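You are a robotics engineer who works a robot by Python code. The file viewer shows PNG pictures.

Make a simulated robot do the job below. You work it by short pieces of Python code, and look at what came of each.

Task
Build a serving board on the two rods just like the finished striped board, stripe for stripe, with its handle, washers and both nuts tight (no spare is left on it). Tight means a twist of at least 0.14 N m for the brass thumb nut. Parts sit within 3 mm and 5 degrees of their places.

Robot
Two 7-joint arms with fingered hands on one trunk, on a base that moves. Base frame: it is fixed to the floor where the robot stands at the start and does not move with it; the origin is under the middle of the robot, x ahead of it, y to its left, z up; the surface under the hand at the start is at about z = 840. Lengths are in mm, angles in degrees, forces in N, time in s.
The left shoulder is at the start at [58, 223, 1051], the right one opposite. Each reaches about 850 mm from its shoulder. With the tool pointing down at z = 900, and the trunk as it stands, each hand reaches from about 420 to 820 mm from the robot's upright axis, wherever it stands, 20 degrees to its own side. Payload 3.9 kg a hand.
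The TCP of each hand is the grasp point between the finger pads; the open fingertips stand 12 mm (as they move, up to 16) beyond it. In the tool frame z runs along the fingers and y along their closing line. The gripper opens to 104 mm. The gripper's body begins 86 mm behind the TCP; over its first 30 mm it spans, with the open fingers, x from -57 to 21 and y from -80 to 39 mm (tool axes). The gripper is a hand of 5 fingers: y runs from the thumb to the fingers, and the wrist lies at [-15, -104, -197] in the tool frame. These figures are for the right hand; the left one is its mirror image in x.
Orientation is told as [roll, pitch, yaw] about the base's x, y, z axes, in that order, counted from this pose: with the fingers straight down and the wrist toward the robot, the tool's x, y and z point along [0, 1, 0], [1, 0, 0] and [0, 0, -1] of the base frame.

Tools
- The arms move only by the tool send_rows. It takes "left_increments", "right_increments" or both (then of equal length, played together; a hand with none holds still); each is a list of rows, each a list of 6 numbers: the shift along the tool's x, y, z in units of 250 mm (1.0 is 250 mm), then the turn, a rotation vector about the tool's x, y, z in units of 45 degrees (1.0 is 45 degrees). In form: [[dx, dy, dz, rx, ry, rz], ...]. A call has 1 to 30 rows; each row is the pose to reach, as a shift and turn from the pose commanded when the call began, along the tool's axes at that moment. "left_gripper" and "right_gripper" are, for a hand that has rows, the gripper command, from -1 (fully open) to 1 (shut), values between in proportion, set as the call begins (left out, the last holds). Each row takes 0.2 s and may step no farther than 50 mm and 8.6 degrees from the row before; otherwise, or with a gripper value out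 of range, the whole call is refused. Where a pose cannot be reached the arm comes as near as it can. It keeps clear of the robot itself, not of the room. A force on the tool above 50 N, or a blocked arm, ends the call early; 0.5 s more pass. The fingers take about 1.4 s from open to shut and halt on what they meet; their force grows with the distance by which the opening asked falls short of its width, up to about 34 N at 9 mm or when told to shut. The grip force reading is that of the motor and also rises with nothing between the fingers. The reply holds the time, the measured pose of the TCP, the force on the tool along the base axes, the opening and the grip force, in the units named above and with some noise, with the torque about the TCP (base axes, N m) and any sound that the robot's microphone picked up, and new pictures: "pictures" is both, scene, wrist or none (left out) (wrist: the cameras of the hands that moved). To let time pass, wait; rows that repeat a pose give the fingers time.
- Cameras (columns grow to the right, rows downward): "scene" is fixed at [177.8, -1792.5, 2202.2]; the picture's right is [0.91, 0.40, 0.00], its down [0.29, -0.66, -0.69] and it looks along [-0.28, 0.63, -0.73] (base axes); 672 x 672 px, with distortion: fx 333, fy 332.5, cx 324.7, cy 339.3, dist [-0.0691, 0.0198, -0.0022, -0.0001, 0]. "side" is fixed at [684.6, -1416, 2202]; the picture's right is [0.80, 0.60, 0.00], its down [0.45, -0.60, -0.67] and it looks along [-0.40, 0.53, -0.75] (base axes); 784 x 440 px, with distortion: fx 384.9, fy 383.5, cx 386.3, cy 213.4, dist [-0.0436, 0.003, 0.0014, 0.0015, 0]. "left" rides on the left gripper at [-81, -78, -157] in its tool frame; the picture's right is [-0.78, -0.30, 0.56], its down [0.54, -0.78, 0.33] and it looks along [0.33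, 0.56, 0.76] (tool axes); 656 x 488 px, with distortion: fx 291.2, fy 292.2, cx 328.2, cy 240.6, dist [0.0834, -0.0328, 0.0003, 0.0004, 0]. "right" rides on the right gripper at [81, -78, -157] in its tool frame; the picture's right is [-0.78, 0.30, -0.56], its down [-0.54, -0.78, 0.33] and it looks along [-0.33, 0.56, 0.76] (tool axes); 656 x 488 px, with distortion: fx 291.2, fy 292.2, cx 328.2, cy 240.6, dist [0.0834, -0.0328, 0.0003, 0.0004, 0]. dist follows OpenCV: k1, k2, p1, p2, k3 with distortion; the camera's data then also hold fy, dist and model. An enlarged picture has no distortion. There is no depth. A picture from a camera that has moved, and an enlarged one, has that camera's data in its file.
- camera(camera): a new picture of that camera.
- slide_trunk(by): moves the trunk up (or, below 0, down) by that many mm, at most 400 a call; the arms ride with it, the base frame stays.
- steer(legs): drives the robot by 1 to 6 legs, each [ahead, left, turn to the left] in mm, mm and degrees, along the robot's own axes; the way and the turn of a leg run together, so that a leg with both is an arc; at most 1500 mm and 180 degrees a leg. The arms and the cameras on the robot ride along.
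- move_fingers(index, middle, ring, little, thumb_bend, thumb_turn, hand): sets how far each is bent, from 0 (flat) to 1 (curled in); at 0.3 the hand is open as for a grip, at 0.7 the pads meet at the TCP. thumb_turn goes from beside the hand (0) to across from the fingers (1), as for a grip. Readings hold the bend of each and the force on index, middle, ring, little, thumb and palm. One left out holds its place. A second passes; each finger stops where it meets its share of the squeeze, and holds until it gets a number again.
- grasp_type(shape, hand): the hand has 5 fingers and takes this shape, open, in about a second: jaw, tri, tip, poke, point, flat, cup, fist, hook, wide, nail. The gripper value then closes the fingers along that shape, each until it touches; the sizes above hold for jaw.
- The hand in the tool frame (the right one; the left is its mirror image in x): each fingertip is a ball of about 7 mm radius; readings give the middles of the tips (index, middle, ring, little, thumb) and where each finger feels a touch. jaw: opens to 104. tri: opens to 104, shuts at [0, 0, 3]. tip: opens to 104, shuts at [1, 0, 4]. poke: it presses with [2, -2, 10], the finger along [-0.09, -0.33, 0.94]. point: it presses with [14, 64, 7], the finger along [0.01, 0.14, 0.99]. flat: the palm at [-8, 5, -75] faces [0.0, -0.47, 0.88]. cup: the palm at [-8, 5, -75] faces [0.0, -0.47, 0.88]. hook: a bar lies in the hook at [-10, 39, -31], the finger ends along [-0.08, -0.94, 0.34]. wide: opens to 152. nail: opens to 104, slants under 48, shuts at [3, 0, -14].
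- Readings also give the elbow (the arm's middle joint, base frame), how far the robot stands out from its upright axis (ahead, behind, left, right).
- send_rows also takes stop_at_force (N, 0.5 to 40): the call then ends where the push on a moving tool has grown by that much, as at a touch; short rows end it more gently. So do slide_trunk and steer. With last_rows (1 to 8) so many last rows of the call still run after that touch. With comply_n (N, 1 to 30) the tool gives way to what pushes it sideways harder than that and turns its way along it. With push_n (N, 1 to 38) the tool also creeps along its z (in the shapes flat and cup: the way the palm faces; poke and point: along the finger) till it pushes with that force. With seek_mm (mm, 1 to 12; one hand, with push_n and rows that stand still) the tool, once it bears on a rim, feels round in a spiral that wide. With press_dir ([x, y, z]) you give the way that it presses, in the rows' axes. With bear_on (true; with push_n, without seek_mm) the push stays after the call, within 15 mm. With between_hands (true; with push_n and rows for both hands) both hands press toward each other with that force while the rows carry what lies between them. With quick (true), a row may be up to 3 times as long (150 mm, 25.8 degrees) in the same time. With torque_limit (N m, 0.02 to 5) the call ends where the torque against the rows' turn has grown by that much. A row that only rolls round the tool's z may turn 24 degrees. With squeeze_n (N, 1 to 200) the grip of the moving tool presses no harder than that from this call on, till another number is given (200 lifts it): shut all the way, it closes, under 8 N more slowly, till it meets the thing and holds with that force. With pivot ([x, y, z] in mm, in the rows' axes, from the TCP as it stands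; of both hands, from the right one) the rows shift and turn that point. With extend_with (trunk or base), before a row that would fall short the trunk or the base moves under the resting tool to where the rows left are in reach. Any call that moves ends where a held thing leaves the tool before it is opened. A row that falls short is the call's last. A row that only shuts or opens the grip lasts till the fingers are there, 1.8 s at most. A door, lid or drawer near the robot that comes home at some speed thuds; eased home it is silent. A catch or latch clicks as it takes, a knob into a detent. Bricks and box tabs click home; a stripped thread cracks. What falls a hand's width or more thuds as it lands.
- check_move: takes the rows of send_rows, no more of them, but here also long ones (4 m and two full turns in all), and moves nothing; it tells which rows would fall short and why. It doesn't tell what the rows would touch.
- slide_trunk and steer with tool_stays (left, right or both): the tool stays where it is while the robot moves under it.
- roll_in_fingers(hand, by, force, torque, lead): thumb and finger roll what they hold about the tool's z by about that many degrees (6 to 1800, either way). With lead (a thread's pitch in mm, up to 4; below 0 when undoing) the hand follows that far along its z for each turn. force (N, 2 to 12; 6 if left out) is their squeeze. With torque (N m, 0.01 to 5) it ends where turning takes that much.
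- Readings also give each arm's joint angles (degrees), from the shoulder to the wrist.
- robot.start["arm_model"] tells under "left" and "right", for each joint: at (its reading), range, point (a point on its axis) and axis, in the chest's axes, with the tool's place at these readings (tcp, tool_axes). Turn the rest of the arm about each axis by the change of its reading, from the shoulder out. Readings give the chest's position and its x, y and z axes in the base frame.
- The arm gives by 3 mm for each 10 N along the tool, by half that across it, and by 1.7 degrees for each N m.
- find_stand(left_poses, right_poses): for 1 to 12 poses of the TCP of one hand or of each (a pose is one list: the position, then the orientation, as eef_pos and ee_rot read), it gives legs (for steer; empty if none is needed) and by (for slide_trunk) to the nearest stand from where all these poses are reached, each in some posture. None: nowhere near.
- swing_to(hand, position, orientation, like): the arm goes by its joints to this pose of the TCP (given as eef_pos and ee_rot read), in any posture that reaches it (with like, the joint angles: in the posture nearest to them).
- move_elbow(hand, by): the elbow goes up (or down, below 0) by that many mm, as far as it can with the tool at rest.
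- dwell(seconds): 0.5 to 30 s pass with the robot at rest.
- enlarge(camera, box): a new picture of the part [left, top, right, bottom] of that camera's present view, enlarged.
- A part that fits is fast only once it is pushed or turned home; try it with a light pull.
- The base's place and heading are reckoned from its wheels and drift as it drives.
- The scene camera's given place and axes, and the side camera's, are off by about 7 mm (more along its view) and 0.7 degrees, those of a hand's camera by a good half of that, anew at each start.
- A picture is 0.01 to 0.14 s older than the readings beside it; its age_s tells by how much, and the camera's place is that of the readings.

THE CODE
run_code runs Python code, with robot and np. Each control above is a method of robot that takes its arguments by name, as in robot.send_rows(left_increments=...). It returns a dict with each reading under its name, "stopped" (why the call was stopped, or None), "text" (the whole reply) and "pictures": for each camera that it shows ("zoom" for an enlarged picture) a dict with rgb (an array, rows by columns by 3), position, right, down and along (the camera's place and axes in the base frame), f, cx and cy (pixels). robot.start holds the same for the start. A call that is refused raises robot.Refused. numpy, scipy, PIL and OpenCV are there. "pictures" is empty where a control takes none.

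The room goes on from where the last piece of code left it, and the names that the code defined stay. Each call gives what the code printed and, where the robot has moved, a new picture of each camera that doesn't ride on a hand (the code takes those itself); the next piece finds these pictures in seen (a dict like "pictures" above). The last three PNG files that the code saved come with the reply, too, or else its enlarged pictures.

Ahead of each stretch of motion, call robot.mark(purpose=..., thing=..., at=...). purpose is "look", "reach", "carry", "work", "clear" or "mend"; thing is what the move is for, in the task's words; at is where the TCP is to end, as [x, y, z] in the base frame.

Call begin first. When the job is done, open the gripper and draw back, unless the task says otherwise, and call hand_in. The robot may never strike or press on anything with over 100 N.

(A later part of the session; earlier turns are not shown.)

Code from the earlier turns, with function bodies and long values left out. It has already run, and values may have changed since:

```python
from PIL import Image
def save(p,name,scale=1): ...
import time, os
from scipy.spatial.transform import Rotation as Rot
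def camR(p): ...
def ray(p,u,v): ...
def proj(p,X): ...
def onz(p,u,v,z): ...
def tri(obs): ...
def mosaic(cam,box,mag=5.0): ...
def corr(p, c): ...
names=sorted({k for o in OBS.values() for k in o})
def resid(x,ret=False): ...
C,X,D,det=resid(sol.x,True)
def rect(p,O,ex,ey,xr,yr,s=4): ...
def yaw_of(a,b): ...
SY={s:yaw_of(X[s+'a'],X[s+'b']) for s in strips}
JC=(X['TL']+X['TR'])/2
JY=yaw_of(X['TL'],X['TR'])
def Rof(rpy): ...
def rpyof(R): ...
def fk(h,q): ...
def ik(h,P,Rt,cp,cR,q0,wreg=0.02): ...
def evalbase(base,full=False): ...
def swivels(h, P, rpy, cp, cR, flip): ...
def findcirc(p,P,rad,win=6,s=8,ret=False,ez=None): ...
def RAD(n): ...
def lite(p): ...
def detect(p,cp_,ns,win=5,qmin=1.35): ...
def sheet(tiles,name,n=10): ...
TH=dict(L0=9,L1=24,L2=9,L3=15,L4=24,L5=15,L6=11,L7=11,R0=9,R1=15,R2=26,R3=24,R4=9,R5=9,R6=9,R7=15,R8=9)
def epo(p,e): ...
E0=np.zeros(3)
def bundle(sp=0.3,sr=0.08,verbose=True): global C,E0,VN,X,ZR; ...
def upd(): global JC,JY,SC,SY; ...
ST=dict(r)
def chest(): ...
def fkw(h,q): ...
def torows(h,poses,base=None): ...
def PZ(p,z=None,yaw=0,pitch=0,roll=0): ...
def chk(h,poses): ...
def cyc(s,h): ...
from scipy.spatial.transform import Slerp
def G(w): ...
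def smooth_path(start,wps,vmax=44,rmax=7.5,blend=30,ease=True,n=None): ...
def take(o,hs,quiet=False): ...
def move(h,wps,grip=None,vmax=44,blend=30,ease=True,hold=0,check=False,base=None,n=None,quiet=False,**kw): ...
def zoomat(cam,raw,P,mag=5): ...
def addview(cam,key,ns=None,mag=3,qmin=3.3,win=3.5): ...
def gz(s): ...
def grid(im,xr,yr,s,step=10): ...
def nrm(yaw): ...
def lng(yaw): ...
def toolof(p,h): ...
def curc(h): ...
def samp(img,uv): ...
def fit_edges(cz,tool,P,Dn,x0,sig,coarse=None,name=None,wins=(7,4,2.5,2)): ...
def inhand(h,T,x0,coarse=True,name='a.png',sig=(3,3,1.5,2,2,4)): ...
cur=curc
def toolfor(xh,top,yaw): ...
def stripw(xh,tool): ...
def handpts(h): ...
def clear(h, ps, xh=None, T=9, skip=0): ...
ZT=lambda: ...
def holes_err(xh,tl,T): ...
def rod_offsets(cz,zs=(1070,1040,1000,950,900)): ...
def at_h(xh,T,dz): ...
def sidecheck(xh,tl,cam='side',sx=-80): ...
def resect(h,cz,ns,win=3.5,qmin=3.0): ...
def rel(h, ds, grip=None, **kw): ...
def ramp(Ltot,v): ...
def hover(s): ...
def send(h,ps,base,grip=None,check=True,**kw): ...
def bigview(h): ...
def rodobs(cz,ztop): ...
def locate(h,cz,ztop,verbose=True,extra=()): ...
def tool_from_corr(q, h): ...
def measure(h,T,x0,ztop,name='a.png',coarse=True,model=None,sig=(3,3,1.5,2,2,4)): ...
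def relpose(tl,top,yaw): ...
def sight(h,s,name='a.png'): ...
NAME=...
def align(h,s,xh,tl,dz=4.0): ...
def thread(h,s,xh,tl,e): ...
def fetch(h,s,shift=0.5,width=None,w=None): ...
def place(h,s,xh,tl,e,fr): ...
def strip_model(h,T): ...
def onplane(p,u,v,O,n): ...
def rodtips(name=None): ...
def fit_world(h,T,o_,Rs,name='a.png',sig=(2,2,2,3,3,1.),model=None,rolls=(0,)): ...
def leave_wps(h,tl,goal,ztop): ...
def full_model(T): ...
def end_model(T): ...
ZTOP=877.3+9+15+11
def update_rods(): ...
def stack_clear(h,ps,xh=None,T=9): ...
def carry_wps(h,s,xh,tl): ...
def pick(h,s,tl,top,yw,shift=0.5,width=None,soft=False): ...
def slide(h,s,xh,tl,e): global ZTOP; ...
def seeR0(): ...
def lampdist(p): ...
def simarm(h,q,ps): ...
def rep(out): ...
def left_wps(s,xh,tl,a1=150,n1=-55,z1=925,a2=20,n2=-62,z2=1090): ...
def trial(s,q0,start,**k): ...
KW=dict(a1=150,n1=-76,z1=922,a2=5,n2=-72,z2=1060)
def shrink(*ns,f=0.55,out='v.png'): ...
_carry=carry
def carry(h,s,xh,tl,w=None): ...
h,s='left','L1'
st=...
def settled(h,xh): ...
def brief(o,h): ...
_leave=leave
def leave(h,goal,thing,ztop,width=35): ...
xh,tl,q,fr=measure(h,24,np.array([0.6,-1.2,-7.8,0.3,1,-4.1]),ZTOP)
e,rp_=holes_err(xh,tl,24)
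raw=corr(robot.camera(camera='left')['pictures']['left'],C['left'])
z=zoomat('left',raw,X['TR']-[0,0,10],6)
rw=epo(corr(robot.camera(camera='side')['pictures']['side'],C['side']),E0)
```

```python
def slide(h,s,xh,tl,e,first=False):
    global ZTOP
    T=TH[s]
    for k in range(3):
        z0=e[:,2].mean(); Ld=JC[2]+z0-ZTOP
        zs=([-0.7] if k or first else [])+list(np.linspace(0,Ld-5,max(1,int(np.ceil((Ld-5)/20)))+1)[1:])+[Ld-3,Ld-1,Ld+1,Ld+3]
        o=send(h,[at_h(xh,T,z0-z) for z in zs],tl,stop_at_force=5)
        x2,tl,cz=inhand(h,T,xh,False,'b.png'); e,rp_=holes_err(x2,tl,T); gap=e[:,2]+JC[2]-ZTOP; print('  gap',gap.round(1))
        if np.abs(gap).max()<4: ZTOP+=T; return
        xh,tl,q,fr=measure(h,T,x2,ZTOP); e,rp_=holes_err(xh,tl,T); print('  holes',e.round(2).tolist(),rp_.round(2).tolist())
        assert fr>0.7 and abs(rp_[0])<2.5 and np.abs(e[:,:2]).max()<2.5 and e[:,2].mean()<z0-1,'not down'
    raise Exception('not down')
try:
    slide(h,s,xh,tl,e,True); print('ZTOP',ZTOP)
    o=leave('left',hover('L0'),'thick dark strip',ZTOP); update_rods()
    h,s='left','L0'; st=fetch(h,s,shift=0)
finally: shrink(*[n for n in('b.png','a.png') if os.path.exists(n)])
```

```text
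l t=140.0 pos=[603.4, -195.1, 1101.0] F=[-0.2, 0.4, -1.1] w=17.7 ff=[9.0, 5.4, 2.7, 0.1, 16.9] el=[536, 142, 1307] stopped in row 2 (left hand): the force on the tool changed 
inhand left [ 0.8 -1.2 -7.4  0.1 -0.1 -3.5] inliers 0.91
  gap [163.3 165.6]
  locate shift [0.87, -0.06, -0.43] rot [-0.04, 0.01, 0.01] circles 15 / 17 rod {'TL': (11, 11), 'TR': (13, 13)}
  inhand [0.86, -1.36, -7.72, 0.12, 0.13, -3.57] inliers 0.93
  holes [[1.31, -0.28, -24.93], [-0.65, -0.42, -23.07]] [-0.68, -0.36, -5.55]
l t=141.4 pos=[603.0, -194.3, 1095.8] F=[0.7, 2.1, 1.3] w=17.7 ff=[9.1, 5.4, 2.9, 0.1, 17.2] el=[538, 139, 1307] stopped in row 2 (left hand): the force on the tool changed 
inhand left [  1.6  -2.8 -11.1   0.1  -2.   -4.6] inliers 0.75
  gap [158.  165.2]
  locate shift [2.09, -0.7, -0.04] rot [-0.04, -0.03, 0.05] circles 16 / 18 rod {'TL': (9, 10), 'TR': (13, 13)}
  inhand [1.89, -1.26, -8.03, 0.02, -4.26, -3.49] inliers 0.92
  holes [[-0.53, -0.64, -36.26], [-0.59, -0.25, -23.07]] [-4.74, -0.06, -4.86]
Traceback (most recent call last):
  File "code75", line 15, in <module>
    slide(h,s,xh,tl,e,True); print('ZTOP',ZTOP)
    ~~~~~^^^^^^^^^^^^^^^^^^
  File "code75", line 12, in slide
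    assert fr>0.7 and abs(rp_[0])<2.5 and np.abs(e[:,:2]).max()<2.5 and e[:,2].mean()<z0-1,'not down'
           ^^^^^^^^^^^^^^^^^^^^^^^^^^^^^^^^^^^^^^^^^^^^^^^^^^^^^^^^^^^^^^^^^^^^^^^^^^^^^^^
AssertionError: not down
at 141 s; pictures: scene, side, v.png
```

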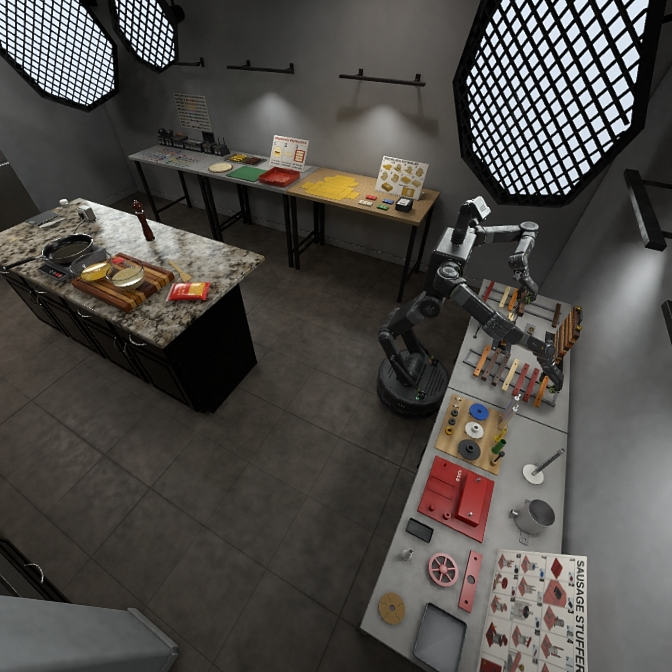

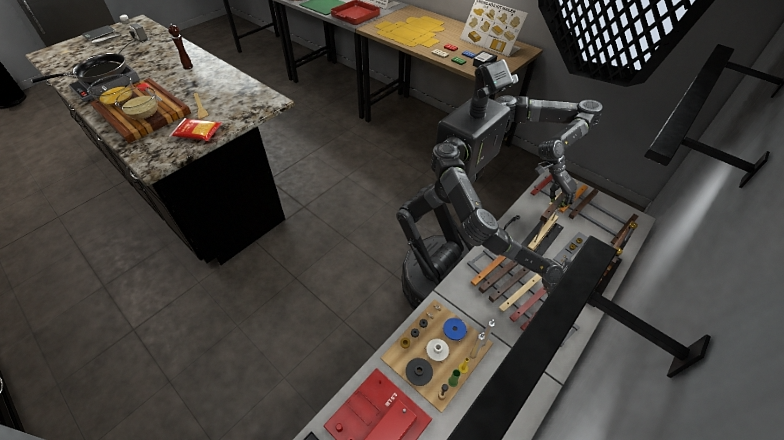

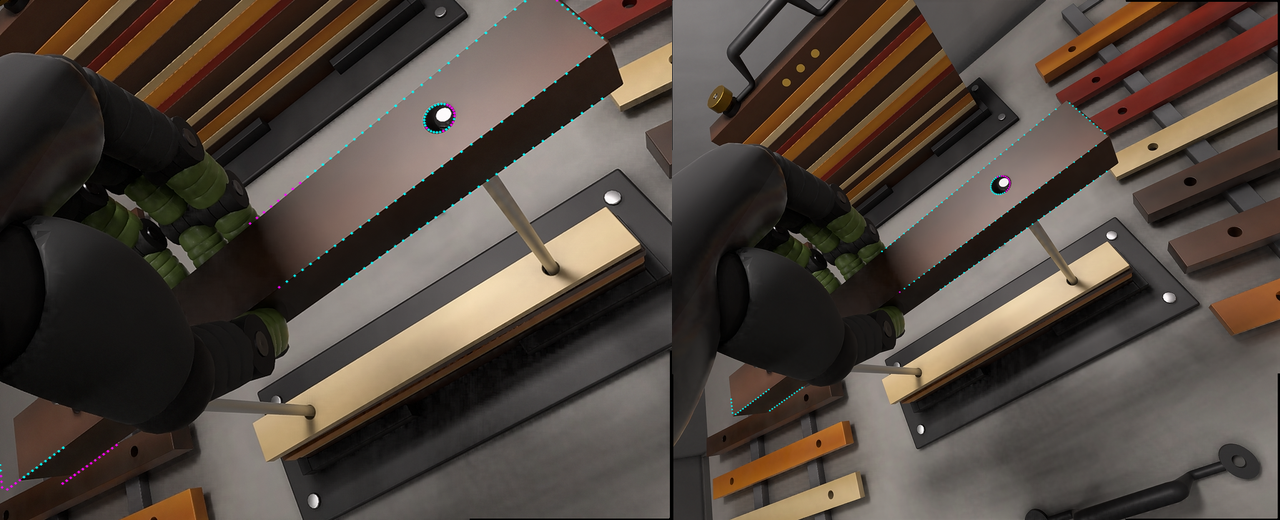

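```python
xh=np.array([1.89,-1.26,-8.03,0.02,-4.26,-3.49]); z,cz=bigview(h)
def locate_fixed(h,cz):
    q,c_,ks,t,mx=resect(h,cz,[n for n in names if n[0]!='T'],4.5); return q
def lean(q):
    ro=rodobs(q,ZTOP); out={}
    for k in('TL','TR'):
        v=[(z,o) for kk,z,e,uv,o in ro if kk==k]; ee=[e for kk,z,e,uv,o in ro if kk==k]
        if len(v)>3: out[k]=(ee[0][:2].round(2).tolist(),[(int(z),round(float(o),1)) for z,o in v[::2]])
    return out
q=locate_fixed(h,cz); print(lean(q)); tl=tool_from_corr(q,h); print(holes_err(xh,tl,24))
robot.mark(purpose='mend',thing='thick dark strip',at=[603.5,-194,1104])
o=send(h,smooth_path(tl,[at_h(xh,24,-21)],n=4),tl,stop_at_force=6)
z,cz=bigview(h); q=locate_fixed(h,cz); print(lean(q)); tl=tool_from_corr(q,h); P,Dn=strip_model(h,24)
best=max((fit_edges(q,tl,P,Dn,xh+[0,0,0,0,d,0],np.array([2,2,2,2,3,2.]),None,None,wins=(9,7,4,2.5,2)) for d in(0,-2,-4,2)),key=lambda t:t[1])
xh,fr=fit_edges(q,tl,P,Dn,best[0],np.array([2,2,2,2,3,2.]),None,'a.png',wins=(2.5,2)); print(xh,fr); e,rp_=holes_err(xh,tl,24); print(e.round(2).tolist(),rp_); shrink('a.png')
```

```text
{'TL': ([-0.84, 0.55], [(929, 0.3), (949, 0.4), (969, 0.3), (989, 0.3), (1009, 0.3)]), 'TR': ([0.13, 0.99], [(929, 0.1), (949, 0.3), (969, 0.3), (989, 0.3), (1009, 0.3), (1029, 0.2), (1049, 0.2)])}
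(array([[ -0.8,  -0.3, -36.2],
       [ -0.9,   0. , -23. ]]), array([-4.8, -0.1, -4.9]))
l t=142.6 pos=[601.5, -196.3, 1104.9] F=[0.1, -0.2, 0.0] w=16.8 ff=[8.5, 5.0, 2.8, 0.0, 16.2] el=[542, 116, 1317] 
{'TL': ([-0.86, 0.51], [(929, 0.5), (949, 0.6), (969, 0.5), (989, 0.7), (1009, 0.6), (1029, 0.2)]), 'TR': ([-0.04, 1.0], [(929, 0.3), (949, 0.4), (969, 0.5), (989, 0.5), (1009, 0.5), (1029, 0.5), (1049, 0.5)])}
[ 0.9 -1.3 -7.7  0.2 -2.1 -4. ] 0.9132947976878613
[[-1.54, 0.2, -18.11], [-0.52, 0.21, -25.41]] [ 2.6  0.1 -4.5]
at 143 s; pictures: scene, side, v.png
```

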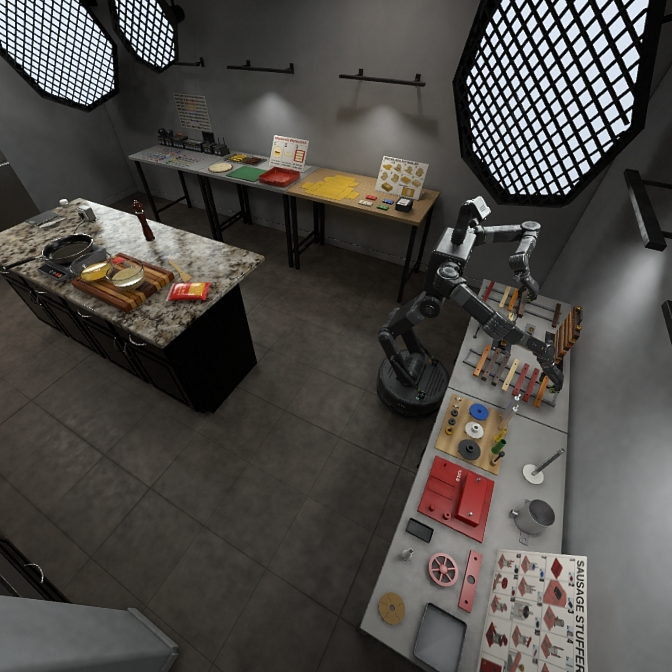

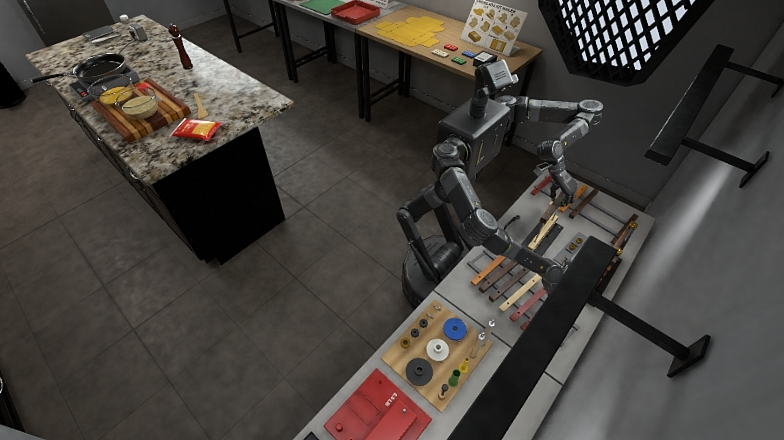

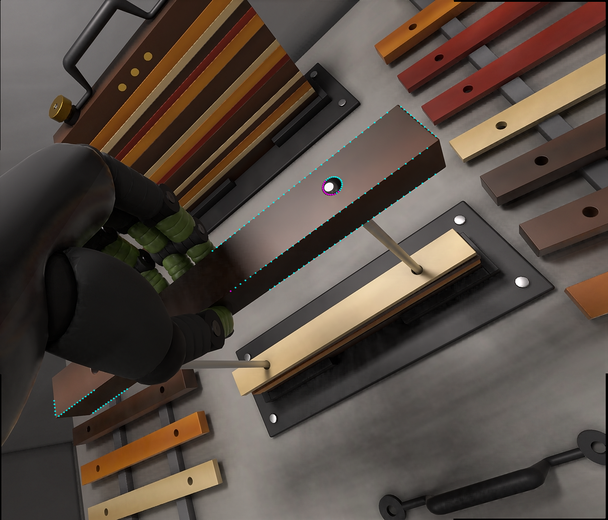

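```python
for k in('TL','TR'): X[k]=X[k]+[0,0.4,0]
upd()
robot.mark(purpose='carry',thing='thick dark strip',at=[602.5,-194.6,937])
def tilt_at(xh,T,dz,roll):
    Rt=Rof([roll,0,JY])@Rot.from_rotvec(np.radians(xh[3:])).as_matrix().T; Rs=Rof([roll,0,JY])
    top=np.array([JC[0],JC[1],JC[2]+dz+T/2])-Rs@[0,0,T/2]; return (top-Rt@xh[:3],Rt)
o=send(h,[tilt_at(xh,24,-22,2),tilt_at(xh,24,-23,1.8),tilt_at(xh,24,-25,1.3),tilt_at(xh,24,-28,.6),tilt_at(xh,24,-31,0),tilt_at(xh,24,-35,0)],tl,stop_at_force=3.5)
def remeasure(h,T,xh):
    z,cz=bigview(h); q=locate(h,cz,ZTOP); tl=tool_from_corr(q,h); P,Dn=strip_model(h,T)
    best=max((fit_edges(q,tl,P,Dn,xh+[0,0,0,0,d,0],np.array([2,2,2,2,3,2.]),None,None,wins=(9,7,4,2.5,2)) for d in(0,-2,-4,2,4)),key=lambda t:t[1])
    xh,fr=fit_edges(q,tl,P,Dn,best[0],np.array([2,2,2,2,3,2.]),None,'a.png',wins=(2.5,2)); e,rp_=holes_err(xh,tl,T); print('  inhand',xh.round(1).tolist(),round(fr,2),'holes',e.round(2).tolist(),rp_.round(1).tolist()); return xh,tl,e,fr,rp_
xh,tl,e,fr,rp_=remeasure(h,24,xh); shrink('a.png')
```

```text
l t=144.5 pos=[603.9, -194.3, 1096.7] F=[0.1, 0.9, -0.7] w=16.5 ff=[8.4, 5.5, 2.2, 0.0, 16.3] el=[539, 130, 1308] stopped in row 6 (left hand): the force on the tool changed 
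  locate shift [-0.22, 1.34, -0.33] rot [0.01, -0.01, -0.14] circles 15 / 16 rod {'TL': (10, 11), 'TR': (13, 13)}
  inhand [0.3, -1.5, -7.7, -0.4, 0.4, -4.5] 0.92 holes [[-0.55, -0.13, -26.69], [1.83, -0.12, -33.89]] [2.6, -0.7, -4.0]
at 144 s; pictures: scene, side, v.png
```

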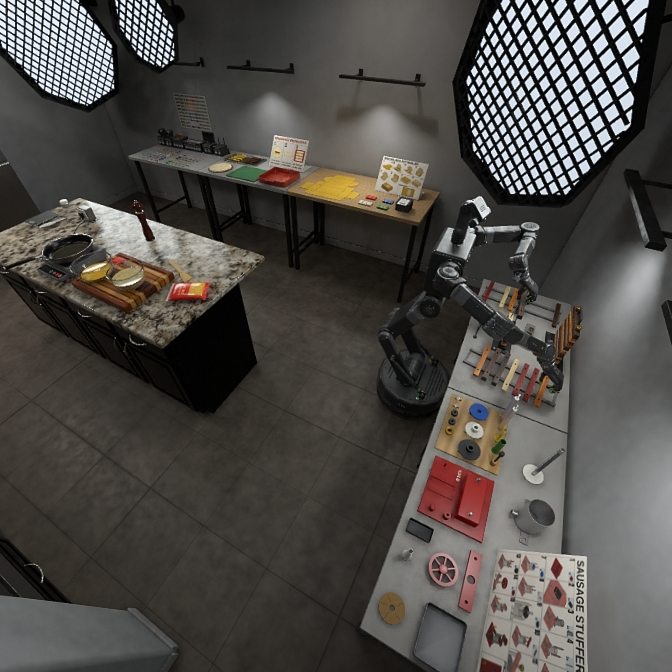

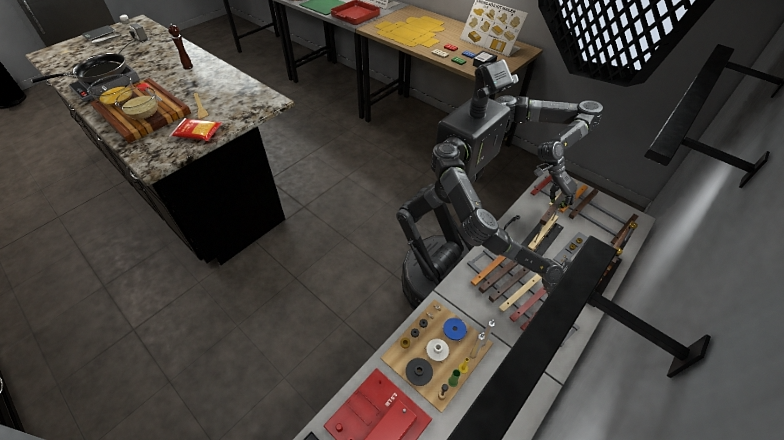

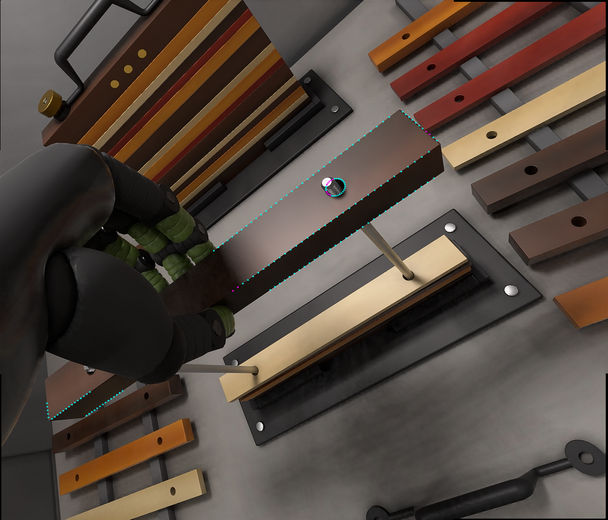

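```python
robot.mark(purpose='mend',thing='thick dark strip',at=[603,-194.6,1100])
o=send(h,[tilt_at(xh,24,-28,1.2),tilt_at(xh,24,-26,0),tilt_at(xh,24,-26,0)],tl,stop_at_force=5)
xh,tl,e,fr,rp_=remeasure(h,24,xh); rodtips()
rw=epo(corr(robot.camera(camera='scene')['pictures']['scene'],C['scene']),E0); save(zoomat('scene',rw,JC,11),'b.png'); shrink('a.png','b.png')
```

```text
l t=145.2 pos=[602.8, -193.0, 1100.1] F=[1.0, -0.5, -0.6] w=16.5 ff=[8.9, 5.3, 2.2, 0.1, 16.0] el=[540, 141, 1302] 
  locate shift [1.36, -0.66, -0.78] rot [-0.02, 0.06, -0.15] circles 16 / 16 rod {'TL': (11, 11), 'TR': (13, 13)}
  inhand [0.1, -1.5, -7.8, -0.4, 0.8, -5.0] 0.95 holes [[-0.79, 0.75, -25.41], [0.34, 0.6, -26.05]] [0.2, -0.1, -4.4]
TL side [-12.  -10.8   0. ] 2.0
TL scene [-0.2  0.   0. ] 4.1
TR side [-0.1 -0.5  0. ] 7.6
TR scene [ 0.  -0.4  0. ] 4.5
at 145 s; pictures: scene, side, v.png
```

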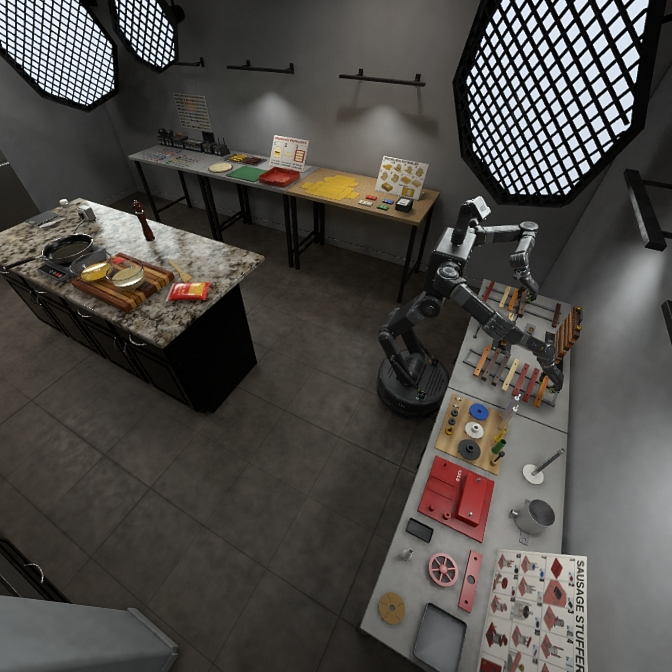

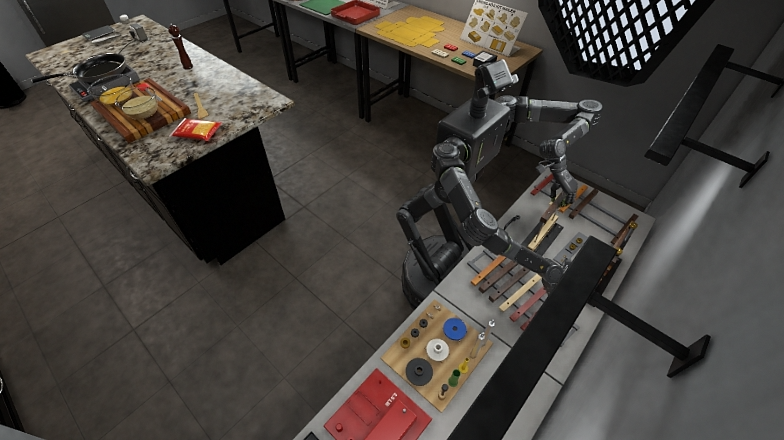

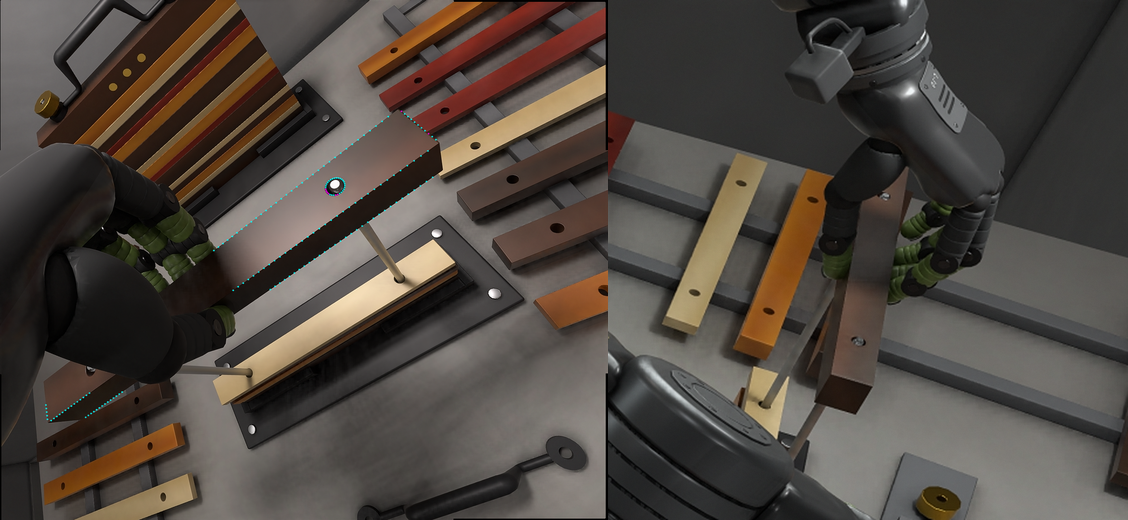

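```python
for k in('TL','TR'): X[k]=X[k]-[0,0.4,0]
upd()
def blendto(tl,goal,g):
    R=Slerp([0,1],Rot.from_matrix([tl[1],goal[1]]))(g).as_matrix(); p=tl[0]+(goal[0]-tl[0])*g; p[2]=goal[0][2]; return (p,R)
def down(h,T,xh,tl,e,gain=0.7,f=4):
    z0=e[:,2].mean(); Ld=JC[2]+z0-ZTOP
    zs=[1.5]+list(np.linspace(0,Ld-5,max(1,int(np.ceil((Ld-5)/20)))+1)[1:])+[Ld-3,Ld-1,Ld+1,Ld+3]
    return send(h,[blendto(tl,at_h(xh,T,z0-z),gain) for z in zs if z>0],tl,stop_at_force=f)
robot.mark(purpose='carry',thing='thick dark strip',at=[602.5,-194.6,937])
e,rp_=holes_err(xh,tl,24)
o=down(h,24,xh,tl,e)
xh,tl,e,fr,rp_=remeasure(h,24,xh); print(e[:,2]+JC[2]-ZTOP); shrink('a.png')
```

```text
l t=153.4 pos=[603.1, -194.8, 935.7] F=[0.3, 0.8, 1.0] w=16.6 ff=[8.7, 5.6, 2.7, 0.0, 17.4] el=[539, 132, 1206] stopped in row 13 (left hand): the force on the tool changed
  locate shift [0.31, -1.33, 0.48] rot [-0.13, -0.03, -0.02] circles 5 / 6 rod {'TL': (2, 2), 'TR': (11, 12)}
  inhand [0.3, -1.3, -7.8, 0.1, 0.8, -4.8] 0.83 holes [[0.16, -0.51, -188.5], [0.93, -0.67, -189.65]] [0.4, 0.4, -4.6]
[-0.2 -1.4]
at 153 s; pictures: scene, side, v.png
```

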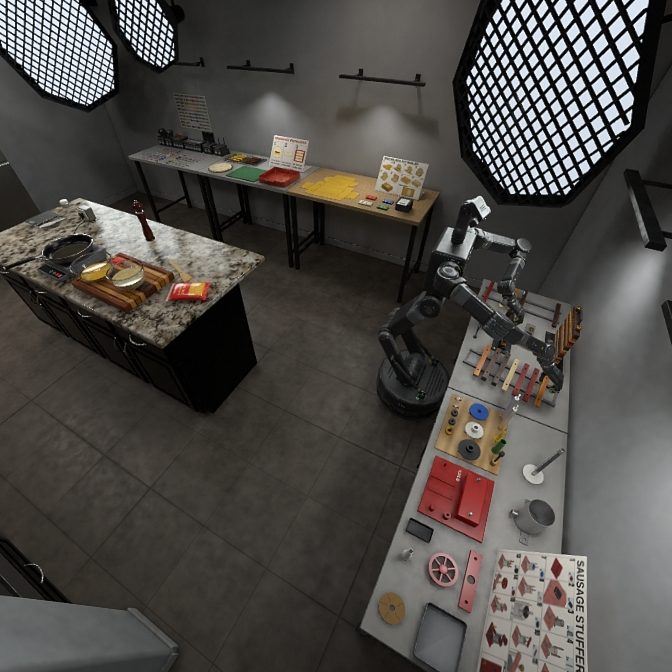

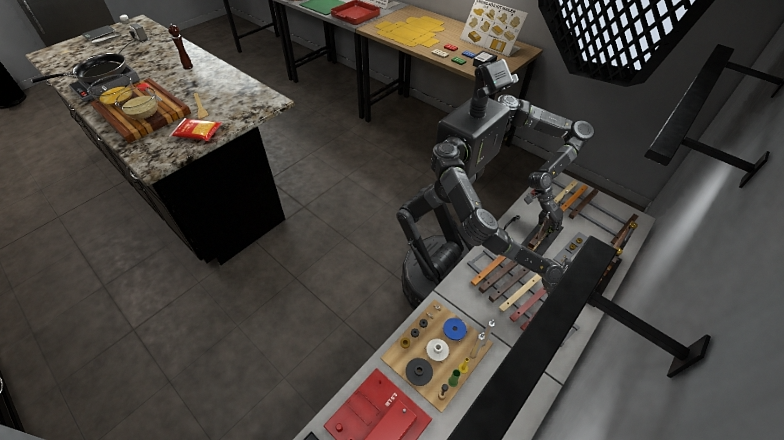

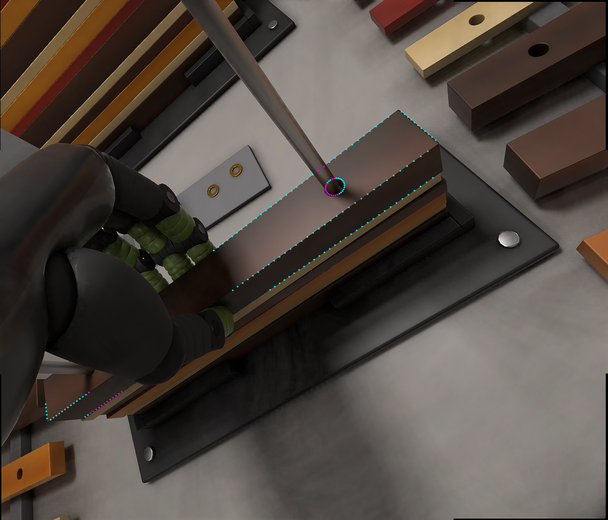

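```python
ZTOP+=24; print(ZTOP)
def down(h,T,xh,tl,e,gain=0.7,f=3.5):
    z0=e[:,2].mean(); zend=ZTOP-JC[2]
    zs=[z0-1.2]+[z for z in (-1,-5,-12,-19,-23,-27) if zend+6<z<z0-2.5]
    zs+=list(np.linspace(zs[-1],zend+5,max(1,int(np.ceil((zs[-1]-zend-5)/20)))+1)[1:]) if zs[-1]>zend+6 else []
    zs+=[z for z in (zend+3,zend+1,zend-1,zend-3) if z<zs[-1]]
    return send(h,[blendto(tl,at_h(xh,T,z),gain) for z in zs],tl,stop_at_force=f)
def place(h,s,xh,tl,e,fr):
    global ZTOP
    T=TH[s]; assert fr>0.65
    robot.mark(purpose='carry',thing=NAME[s]+' strip',at=[round(JC[0],1),round(JC[1],1),round(ZTOP+T+xh[2],1)])
    send(h,[blendto(tl,at_h(xh,T,8),.8),at_h(xh,T,4.5)],tl,check=False)
    x2,tl,q,fr=measure(h,T,xh,ZTOP); e,rp_=holes_err(x2,tl,T); print('  holes',e.round(2).tolist(),rp_.round(2).tolist())
    assert np.abs(e[:,:2]).max()<2.2 and fr>0.65
    xh=x2
    for k in range(3):
        o=down(h,T,xh,tl,e)
        x2,tl,e,fr,rp_=remeasure(h,T,xh); gap=e[:,2]+JC[2]-ZTOP; print('  gap',gap.round(1))
        if np.abs(gap).max()<3.5: ZTOP+=T; print('ZTOP',ZTOP); return
        assert fr>0.7 and o['stopped'] and e[:,2].max()<-3 and k<2,'not down'
        xh=x2
        if abs(rp_[0])>1.2:
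            robot.mark(purpose='mend',thing=NAME[s]+' strip',at=tl[0].round(1).tolist())
            zh=e[:,2].max(); send(h,[tilt_at(xh,T,(e[:,2].mean()+zh)/2+.5,rp_[0]*.55),tilt_at(xh,T,zh+1,rp_[0]*.2)],tl,stop_at_force=6)
            xh,tl,e,fr,rp_=remeasure(h,T,xh); assert fr>0.7 and abs(rp_[0])<2.5
            robot.mark(purpose='carry',thing=NAME[s]+' strip',at=[round(JC[0],1),round(JC[1],1),round(ZTOP+T+xh[2],1)])
def fin(): shrink(*[n for n in('b.png','a.png') if os.path.exists(n)])
try:
    o=leave('left',hover('L0'),'thick dark strip',ZTOP); update_rods()
    h,s='left','L0'; st=fetch(h,s,shift=0)
finally: fin()
```

```text
945.3
   ('min lamp', 104, [340.0, 348.0, 1233.0], 'end', [185.0, 364.0, 1257.0], [78.0, 106.0, -121.0, 136.0, 21.0, -33.0, 60.0], 'err', np.float64(0.0))
rows 13 clear [21.0, 1000000000.0, 201.0]
l t=158.3 pos=[483.7, 172.1, 896.1] F=[0.2, 0.0, 0.1] w=34.2 ff=[0.0, 0.0, 0.0, 0.0, 0.0] el=[185, 363, 1265] 
  rods [('TL', [-0.1, -0.3]), ('TR', [0.2, -0.3]), ('TR', [0.0, -0.5])] [602.1, -194.55, 1109.6] -4.78
  strip seen off by [0.05, 0.83, 0.4] 0.02 inliers 0.88
l t=159.6 pos=[486.1, 172.7, 861.7] F=[-0.8, 0.6, -0.3] w=34.2 ff=[0.0, 0.0, 0.0, 0.0, 0.0] el=[220, 364, 1252] 
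  before closing [-0.5, -1.3, -2.1, -0.2, -0.1, -0.2] 0.96
l t=161.1 pos=[486.6, 171.6, 862.2] F=[-0.3, 0.1, 0.8] w=17.6 ff=[10.9, 3.5, 3.2, 0.0, 17.1] el=[220, 364, 1252] 
  tips [[-5.8, 15.4, 4.0], [11.8, 16.5, 3.8], [27.6, 14.5, 1.1], [42.9, 12.7, -12.6], [-1.9, -17.2, 3.4]]
inhand left [-0.5 -1.2 -2.3  0.5 -0.2 -5.9] inliers 0.94
   ('min lamp', 69, [393.0, 322.0, 1284.0], 'end', [536.0, 139.0, 1316.0], [102.0, 26.0, -88.0, 121.0, 66.0, -91.0, 89.0], 'err', np.float64(0.0))
   ('min lamp', 107, [326.0, 352.0, 1231.0], 'end', [541.0, 136.0, 1289.0], [97.0, 26.0, -82.0, 121.0, 63.0, -96.0, 87.0], 'err', np.float64(0.0))
rows 16 clear [13.0, 10.0, 209.0] 24
l t=165.5 pos=[606.4, -192.9, 1128.4] F=[-0.8, 0.5, -0.2] w=17.0 ff=[10.0, 3.7, 3.0, 0.1, 16.9] el=[538, 139, 1288] 
  locate shift [1.24, -0.88, -0.06] rot [-0.05, -0.02, 0.13] circles 16 / 16 rod {'TL': (12, 12), 'TR': (13, 13)}
  inhand [0.05, -1.14, -1.96, 0.7, 0.63, -3.61] inliers 0.92
  holes [[4.76, 1.32, 13.28], [0.92, 1.2, 10.95]] [0.83, 0.14, -6.16]
at 165 s; pictures: scene, side, v.png
```

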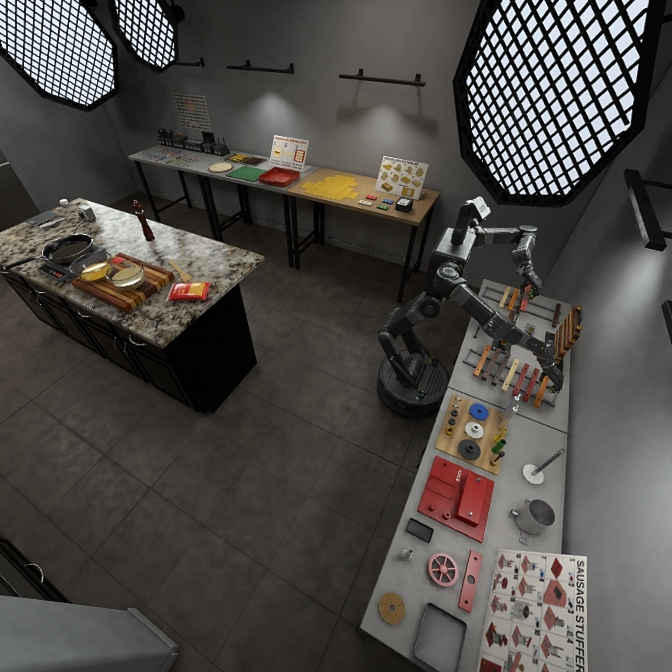

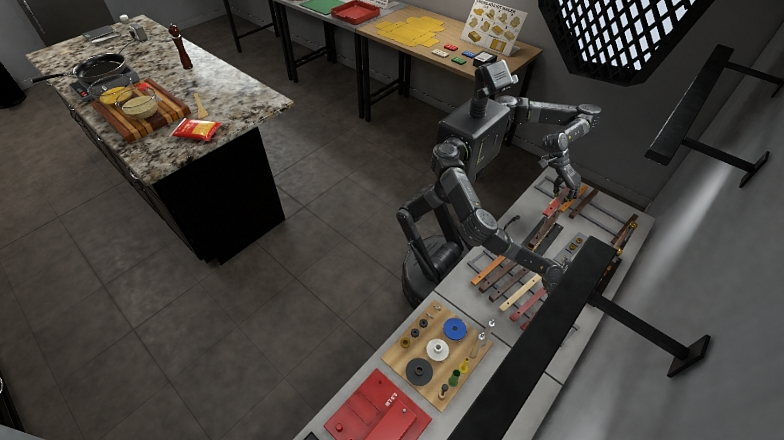

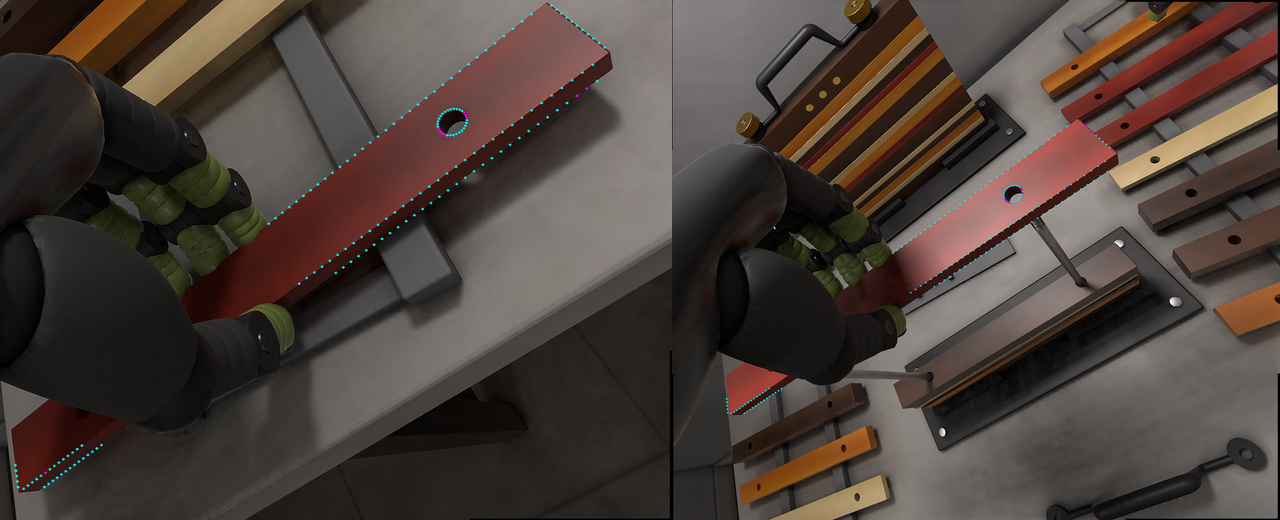

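```python
try:
    place(h,s,*st)
    g=hover('L2'); o=leave('left',(g[0]-nrm(SY['L2'])*4,g[1]),'red strip',ZTOP); update_rods()
    h,s='right','R7'; st=fetch(h,s,shift=0)
finally: fin()
```

```text
l t=166.2 pos=[602.6, -193.2, 1121.0] F=[0.0, -0.4, -1.7] w=17.0 ff=[10.0, 3.8, 3.1, 0.0, 16.8] el=[540, 136, 1282] 
  locate shift [-0.28, -0.65, -0.12] rot [-0.09, -0.05, 0.02] circles 15 / 15 rod {'TL': (10, 11), 'TR': (13, 13)}
  inhand [0.08, -0.98, -1.6, 0.76, 0.32, -3.48] inliers 0.93
  holes [[-0.41, 0.15, 3.7], [-1.28, -0.02, 3.89]] [-0.08, -0.06, -5.09]
l t=168.6 pos=[602.5, -195.3, 1093.8] F=[-0.4, 0.3, 0.6] w=17.0 ff=[10.3, 4.0, 3.1, 0.0, 17.3] el=[543, 136, 1267] stopped in row 8 (left hand): the force on the tool changed 
  locate shift [0.18, -0.5, -0.23] rot [-0.01, -0.02, -0.01] circles 14 / 14 rod {'TL': (7, 7), 'TR': (11, 11)}
  inhand [0.2, -0.9, -1.6, 0.6, 0.7, -3.4] 0.86 holes [[-0.37, -0.96, -23.07], [0.02, -1.14, -23.97]] [0.3, -0.1, -4.6]
  gap [141.2 140.3]
l t=175.3 pos=[602.9, -194.4, 951.6] F=[0.8, 0.0, 3.2] w=17.5 ff=[10.7, 3.9, 3.1, 0.1, 17.6] el=[533, 140, 1189] 
  locate shift [1.02, -0.92, -1.41] rot [-0.02, -0.07, -0.04] circles 5 / 5 rod {'TL': (1, 1), 'TR': (11, 11)}
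  inhand [1.1, -1.6, -2.6, 1.3, 0.9, -3.4] 0.92 holes [[-0.93, 0.33, -164.73], [-0.89, 0.15, -164.53]] [-0.1, 0.7, -4.8]
  gap [-0.4 -0.2]
ZTOP 954.3
   ('min lamp', 110, [330.0, 351.0, 1228.0], 'end', [283.0, 363.0, 1239.0], [78.0, 89.0, -111.0, 124.0, 33.0, -37.0, 60.0], 'err', np.float64(0.0))
rows 12 clear [21.0, 1000000000.0, 206.0]
l t=179.8 pos=[582.8, 154.1, 894.2] F=[0.1, 0.1, 0.2] w=34.8 ff=[0.1, 0.0, 0.0, 0.1, 0.0] el=[285, 358, 1245] 
  rods [('TL', [-0.3, -0.3]), ('TR', [0.1, -0.4]), ('TR', [-0.1, -0.6])] [601.99, -194.59, 1109.6] -4.78
  strip seen off by [0.02, -0.84, 0.82] 0.03 inliers 0.98
r t=181.4 pos=[799.5, -529.6, 864.3] F=[-0.1, 0.2, 0.3] w=33.2 ff=[0.0, 0.0, 0.0, 0.1, 0.0] el=[450, -608, 1220] 
  before closing [-0.0, 0.6, -4.8, 0.1, 0.1, -0.2] 0.98
r t=182.8 pos=[799.5, -529.8, 864.2] F=[0.4, -0.3, 0.3] w=18.3 ff=[9.9, 3.8, 2.8, 0.0, 16.5] el=[450, -608, 1220] 
  tips [[7.3, 15.7, 4.1], [-11.2, 16.0, 4.5], [-26.9, 13.3, 1.7], [-43.5, 13.1, -12.2], [1.4, -17.4, 3.8]]
inhand right [ 0.7  0.9 -5.3  0.9 -0.   5. ] inliers 1.0
rows 15 clear [26.0, 10.0, 75.0] 155
r t=186.5 pos=[602.3, -194.8, 1131.0] F=[0.7, 0.1, -0.4] w=18.0 ff=[9.7, 3.9, 3.8, 0.1, 17.3] el=[467, -507, 1410] 
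  locate shift [-0.51, -1.56, 0.26] rot [-0.09, -0.08, 0.09] circles 9 / 9 rod {'TL': (11, 12), 'TR': (9, 9)}
  inhand [0.54, 0.99, -5.5, 0.55, -0.01, 4.49] inliers 0.99
  holes [[-0.76, -1.71, 13.85], [-0.61, -1.89, 13.01]] [0.29, 0.35, -4.72]
at 187 s; pictures: scene, side, v.png
```

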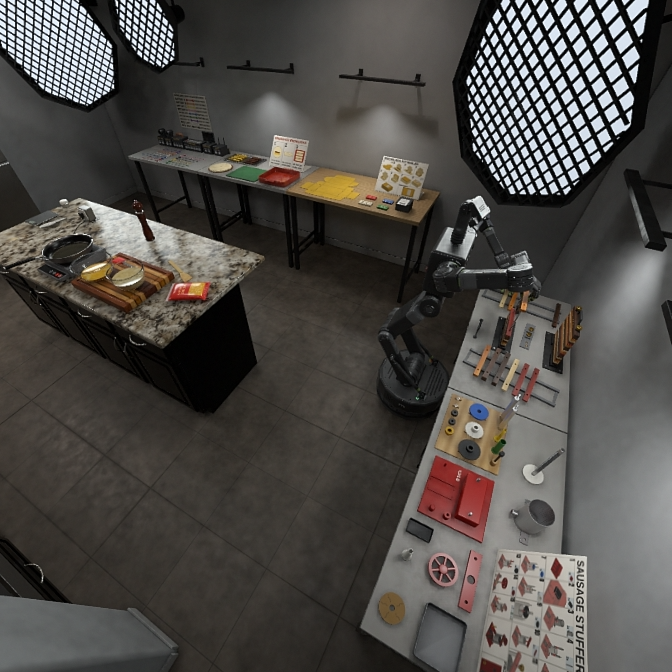

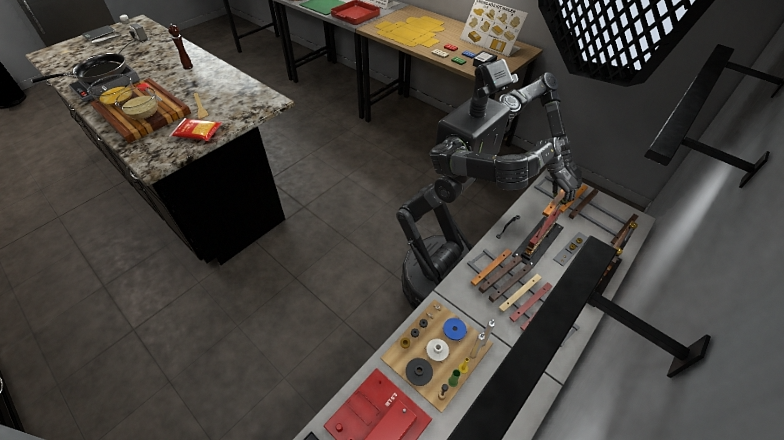

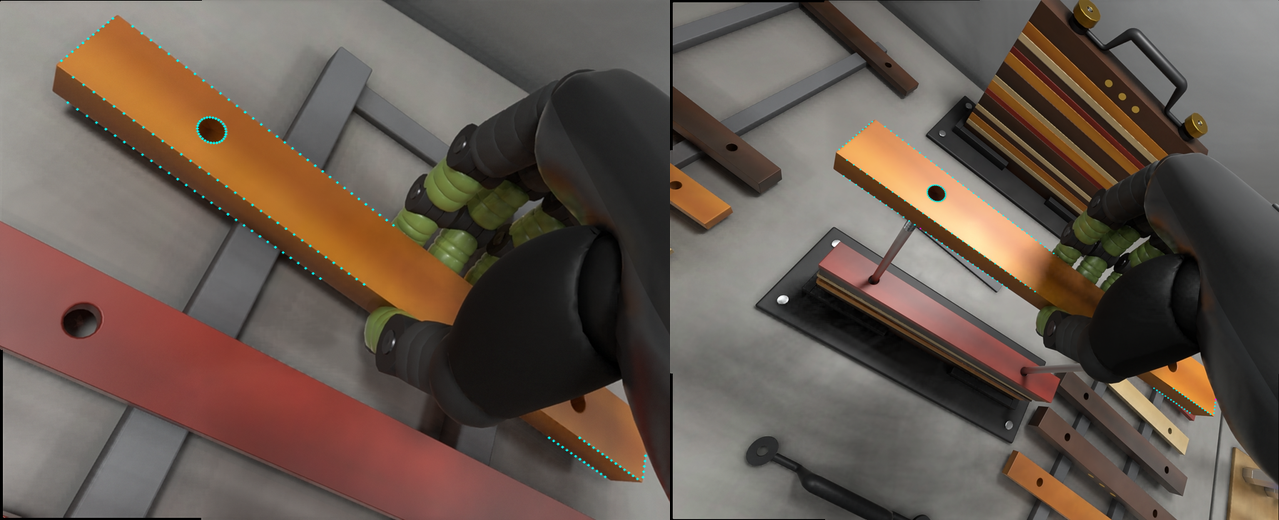

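```python
try:
    place(h,s,*st)
    o=leave('right',hover('R3'),'orange strip',ZTOP); update_rods()
    h,s='left','L2'; tl,top,yw,fr=sight(h,s); print(ST['left_fingertips'], tl[1].T@(top-tl[0]))
finally: fin()
```

```text
r t=187.4 pos=[603.0, -194.7, 1122.3] F=[-0.1, 0.4, -0.2] w=18.0 ff=[9.5, 4.0, 3.8, 0.0, 17.5] el=[468, -499, 1408] 
  locate shift [-0.48, -2.07, -0.34] rot [0.02, -0.15, -0.01] circles 9 / 9 rod {'TL': (11, 12), 'TR': (9, 9)}
  inhand [-0.15, 1.06, -5.43, 0.6, -0.55, 4.63] inliers 0.98
  holes [[0.18, -1.15, 4.64], [0.05, -1.32, 6.14]] [-0.55, -0.24, -4.82]
r t=189.8 pos=[602.8, -189.9, 1094.9] F=[-1.0, -1.5, 0.7] w=18.0 ff=[9.6, 4.1, 3.9, 0.0, 17.8] el=[478, -493, 1394] stopped in row 8 (right hand): the force on the tool changed
  locate shift [-1.61, -0.78, -0.24] rot [-0.04, -0.12, -0.1] circles 9 / 9 rod {'TL': (11, 11), 'TR': (5, 6)}
  inhand [-0.3, 1.0, -5.6, 0.4, -0.5, 4.6] 0.94 holes [[-0.42, 1.1, -23.01], [-0.43, 0.92, -22.85]] [-0.1, -0.2, -4.8]
  gap [132.3 132.4]
r t=196.5 pos=[602.4, -193.4, 961.3] F=[0.3, -0.2, 2.7] w=17.6 ff=[10.5, 4.0, 2.4, 0.0, 16.9] el=[510, -481, 1294] stopped in row 13 (right hand): the force on the tool change
  locate shift [-1.66, 1.7, -0.6] rot [-0.03, -0.07, -0.06] circles 5 / 5 rod {'TL': (11, 12), 'TR': (3, 4)}
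  inhand [-0.1, 0.6, -5.9, 0.4, -0.3, 4.0] 0.95 holes [[-0.89, 1.0, -155.76], [0.57, 0.83, -155.82]] [0.0, -0.2, -4.3]
  gap [-0.5 -0.5]
ZTOP 969.3
rows 12 clear [22.0, 1000000000.0, 203.0]
r t=201.1 pos=[599.2, -477.6, 906.9] F=[0.9, -0.1, -0.8] w=34.7 ff=[0.1, 0.0, 0.1, 0.0, 0.0] el=[355, -692, 1249] 
  rods [('TL', [-0.2, -0.6]), ('TR', [-0.0, -0.8]), ('TR', [-0.1, -0.9])] [601.97, -194.98, 1109.6] -4.8
  strip seen off by [-0.06, -0.16, 0.62] 0.02 inliers 0.88
[[-6.4, 25.0, 3.9], [10.9, 25.4, 4.0], [28.0, 25.3, 1.1], [43.3, 27.1, -12.0], [0.5, -24.4, 3.1]] [ 1.3  4.4 31.6]
at 201 s; pictures: scene, side, v.png
```

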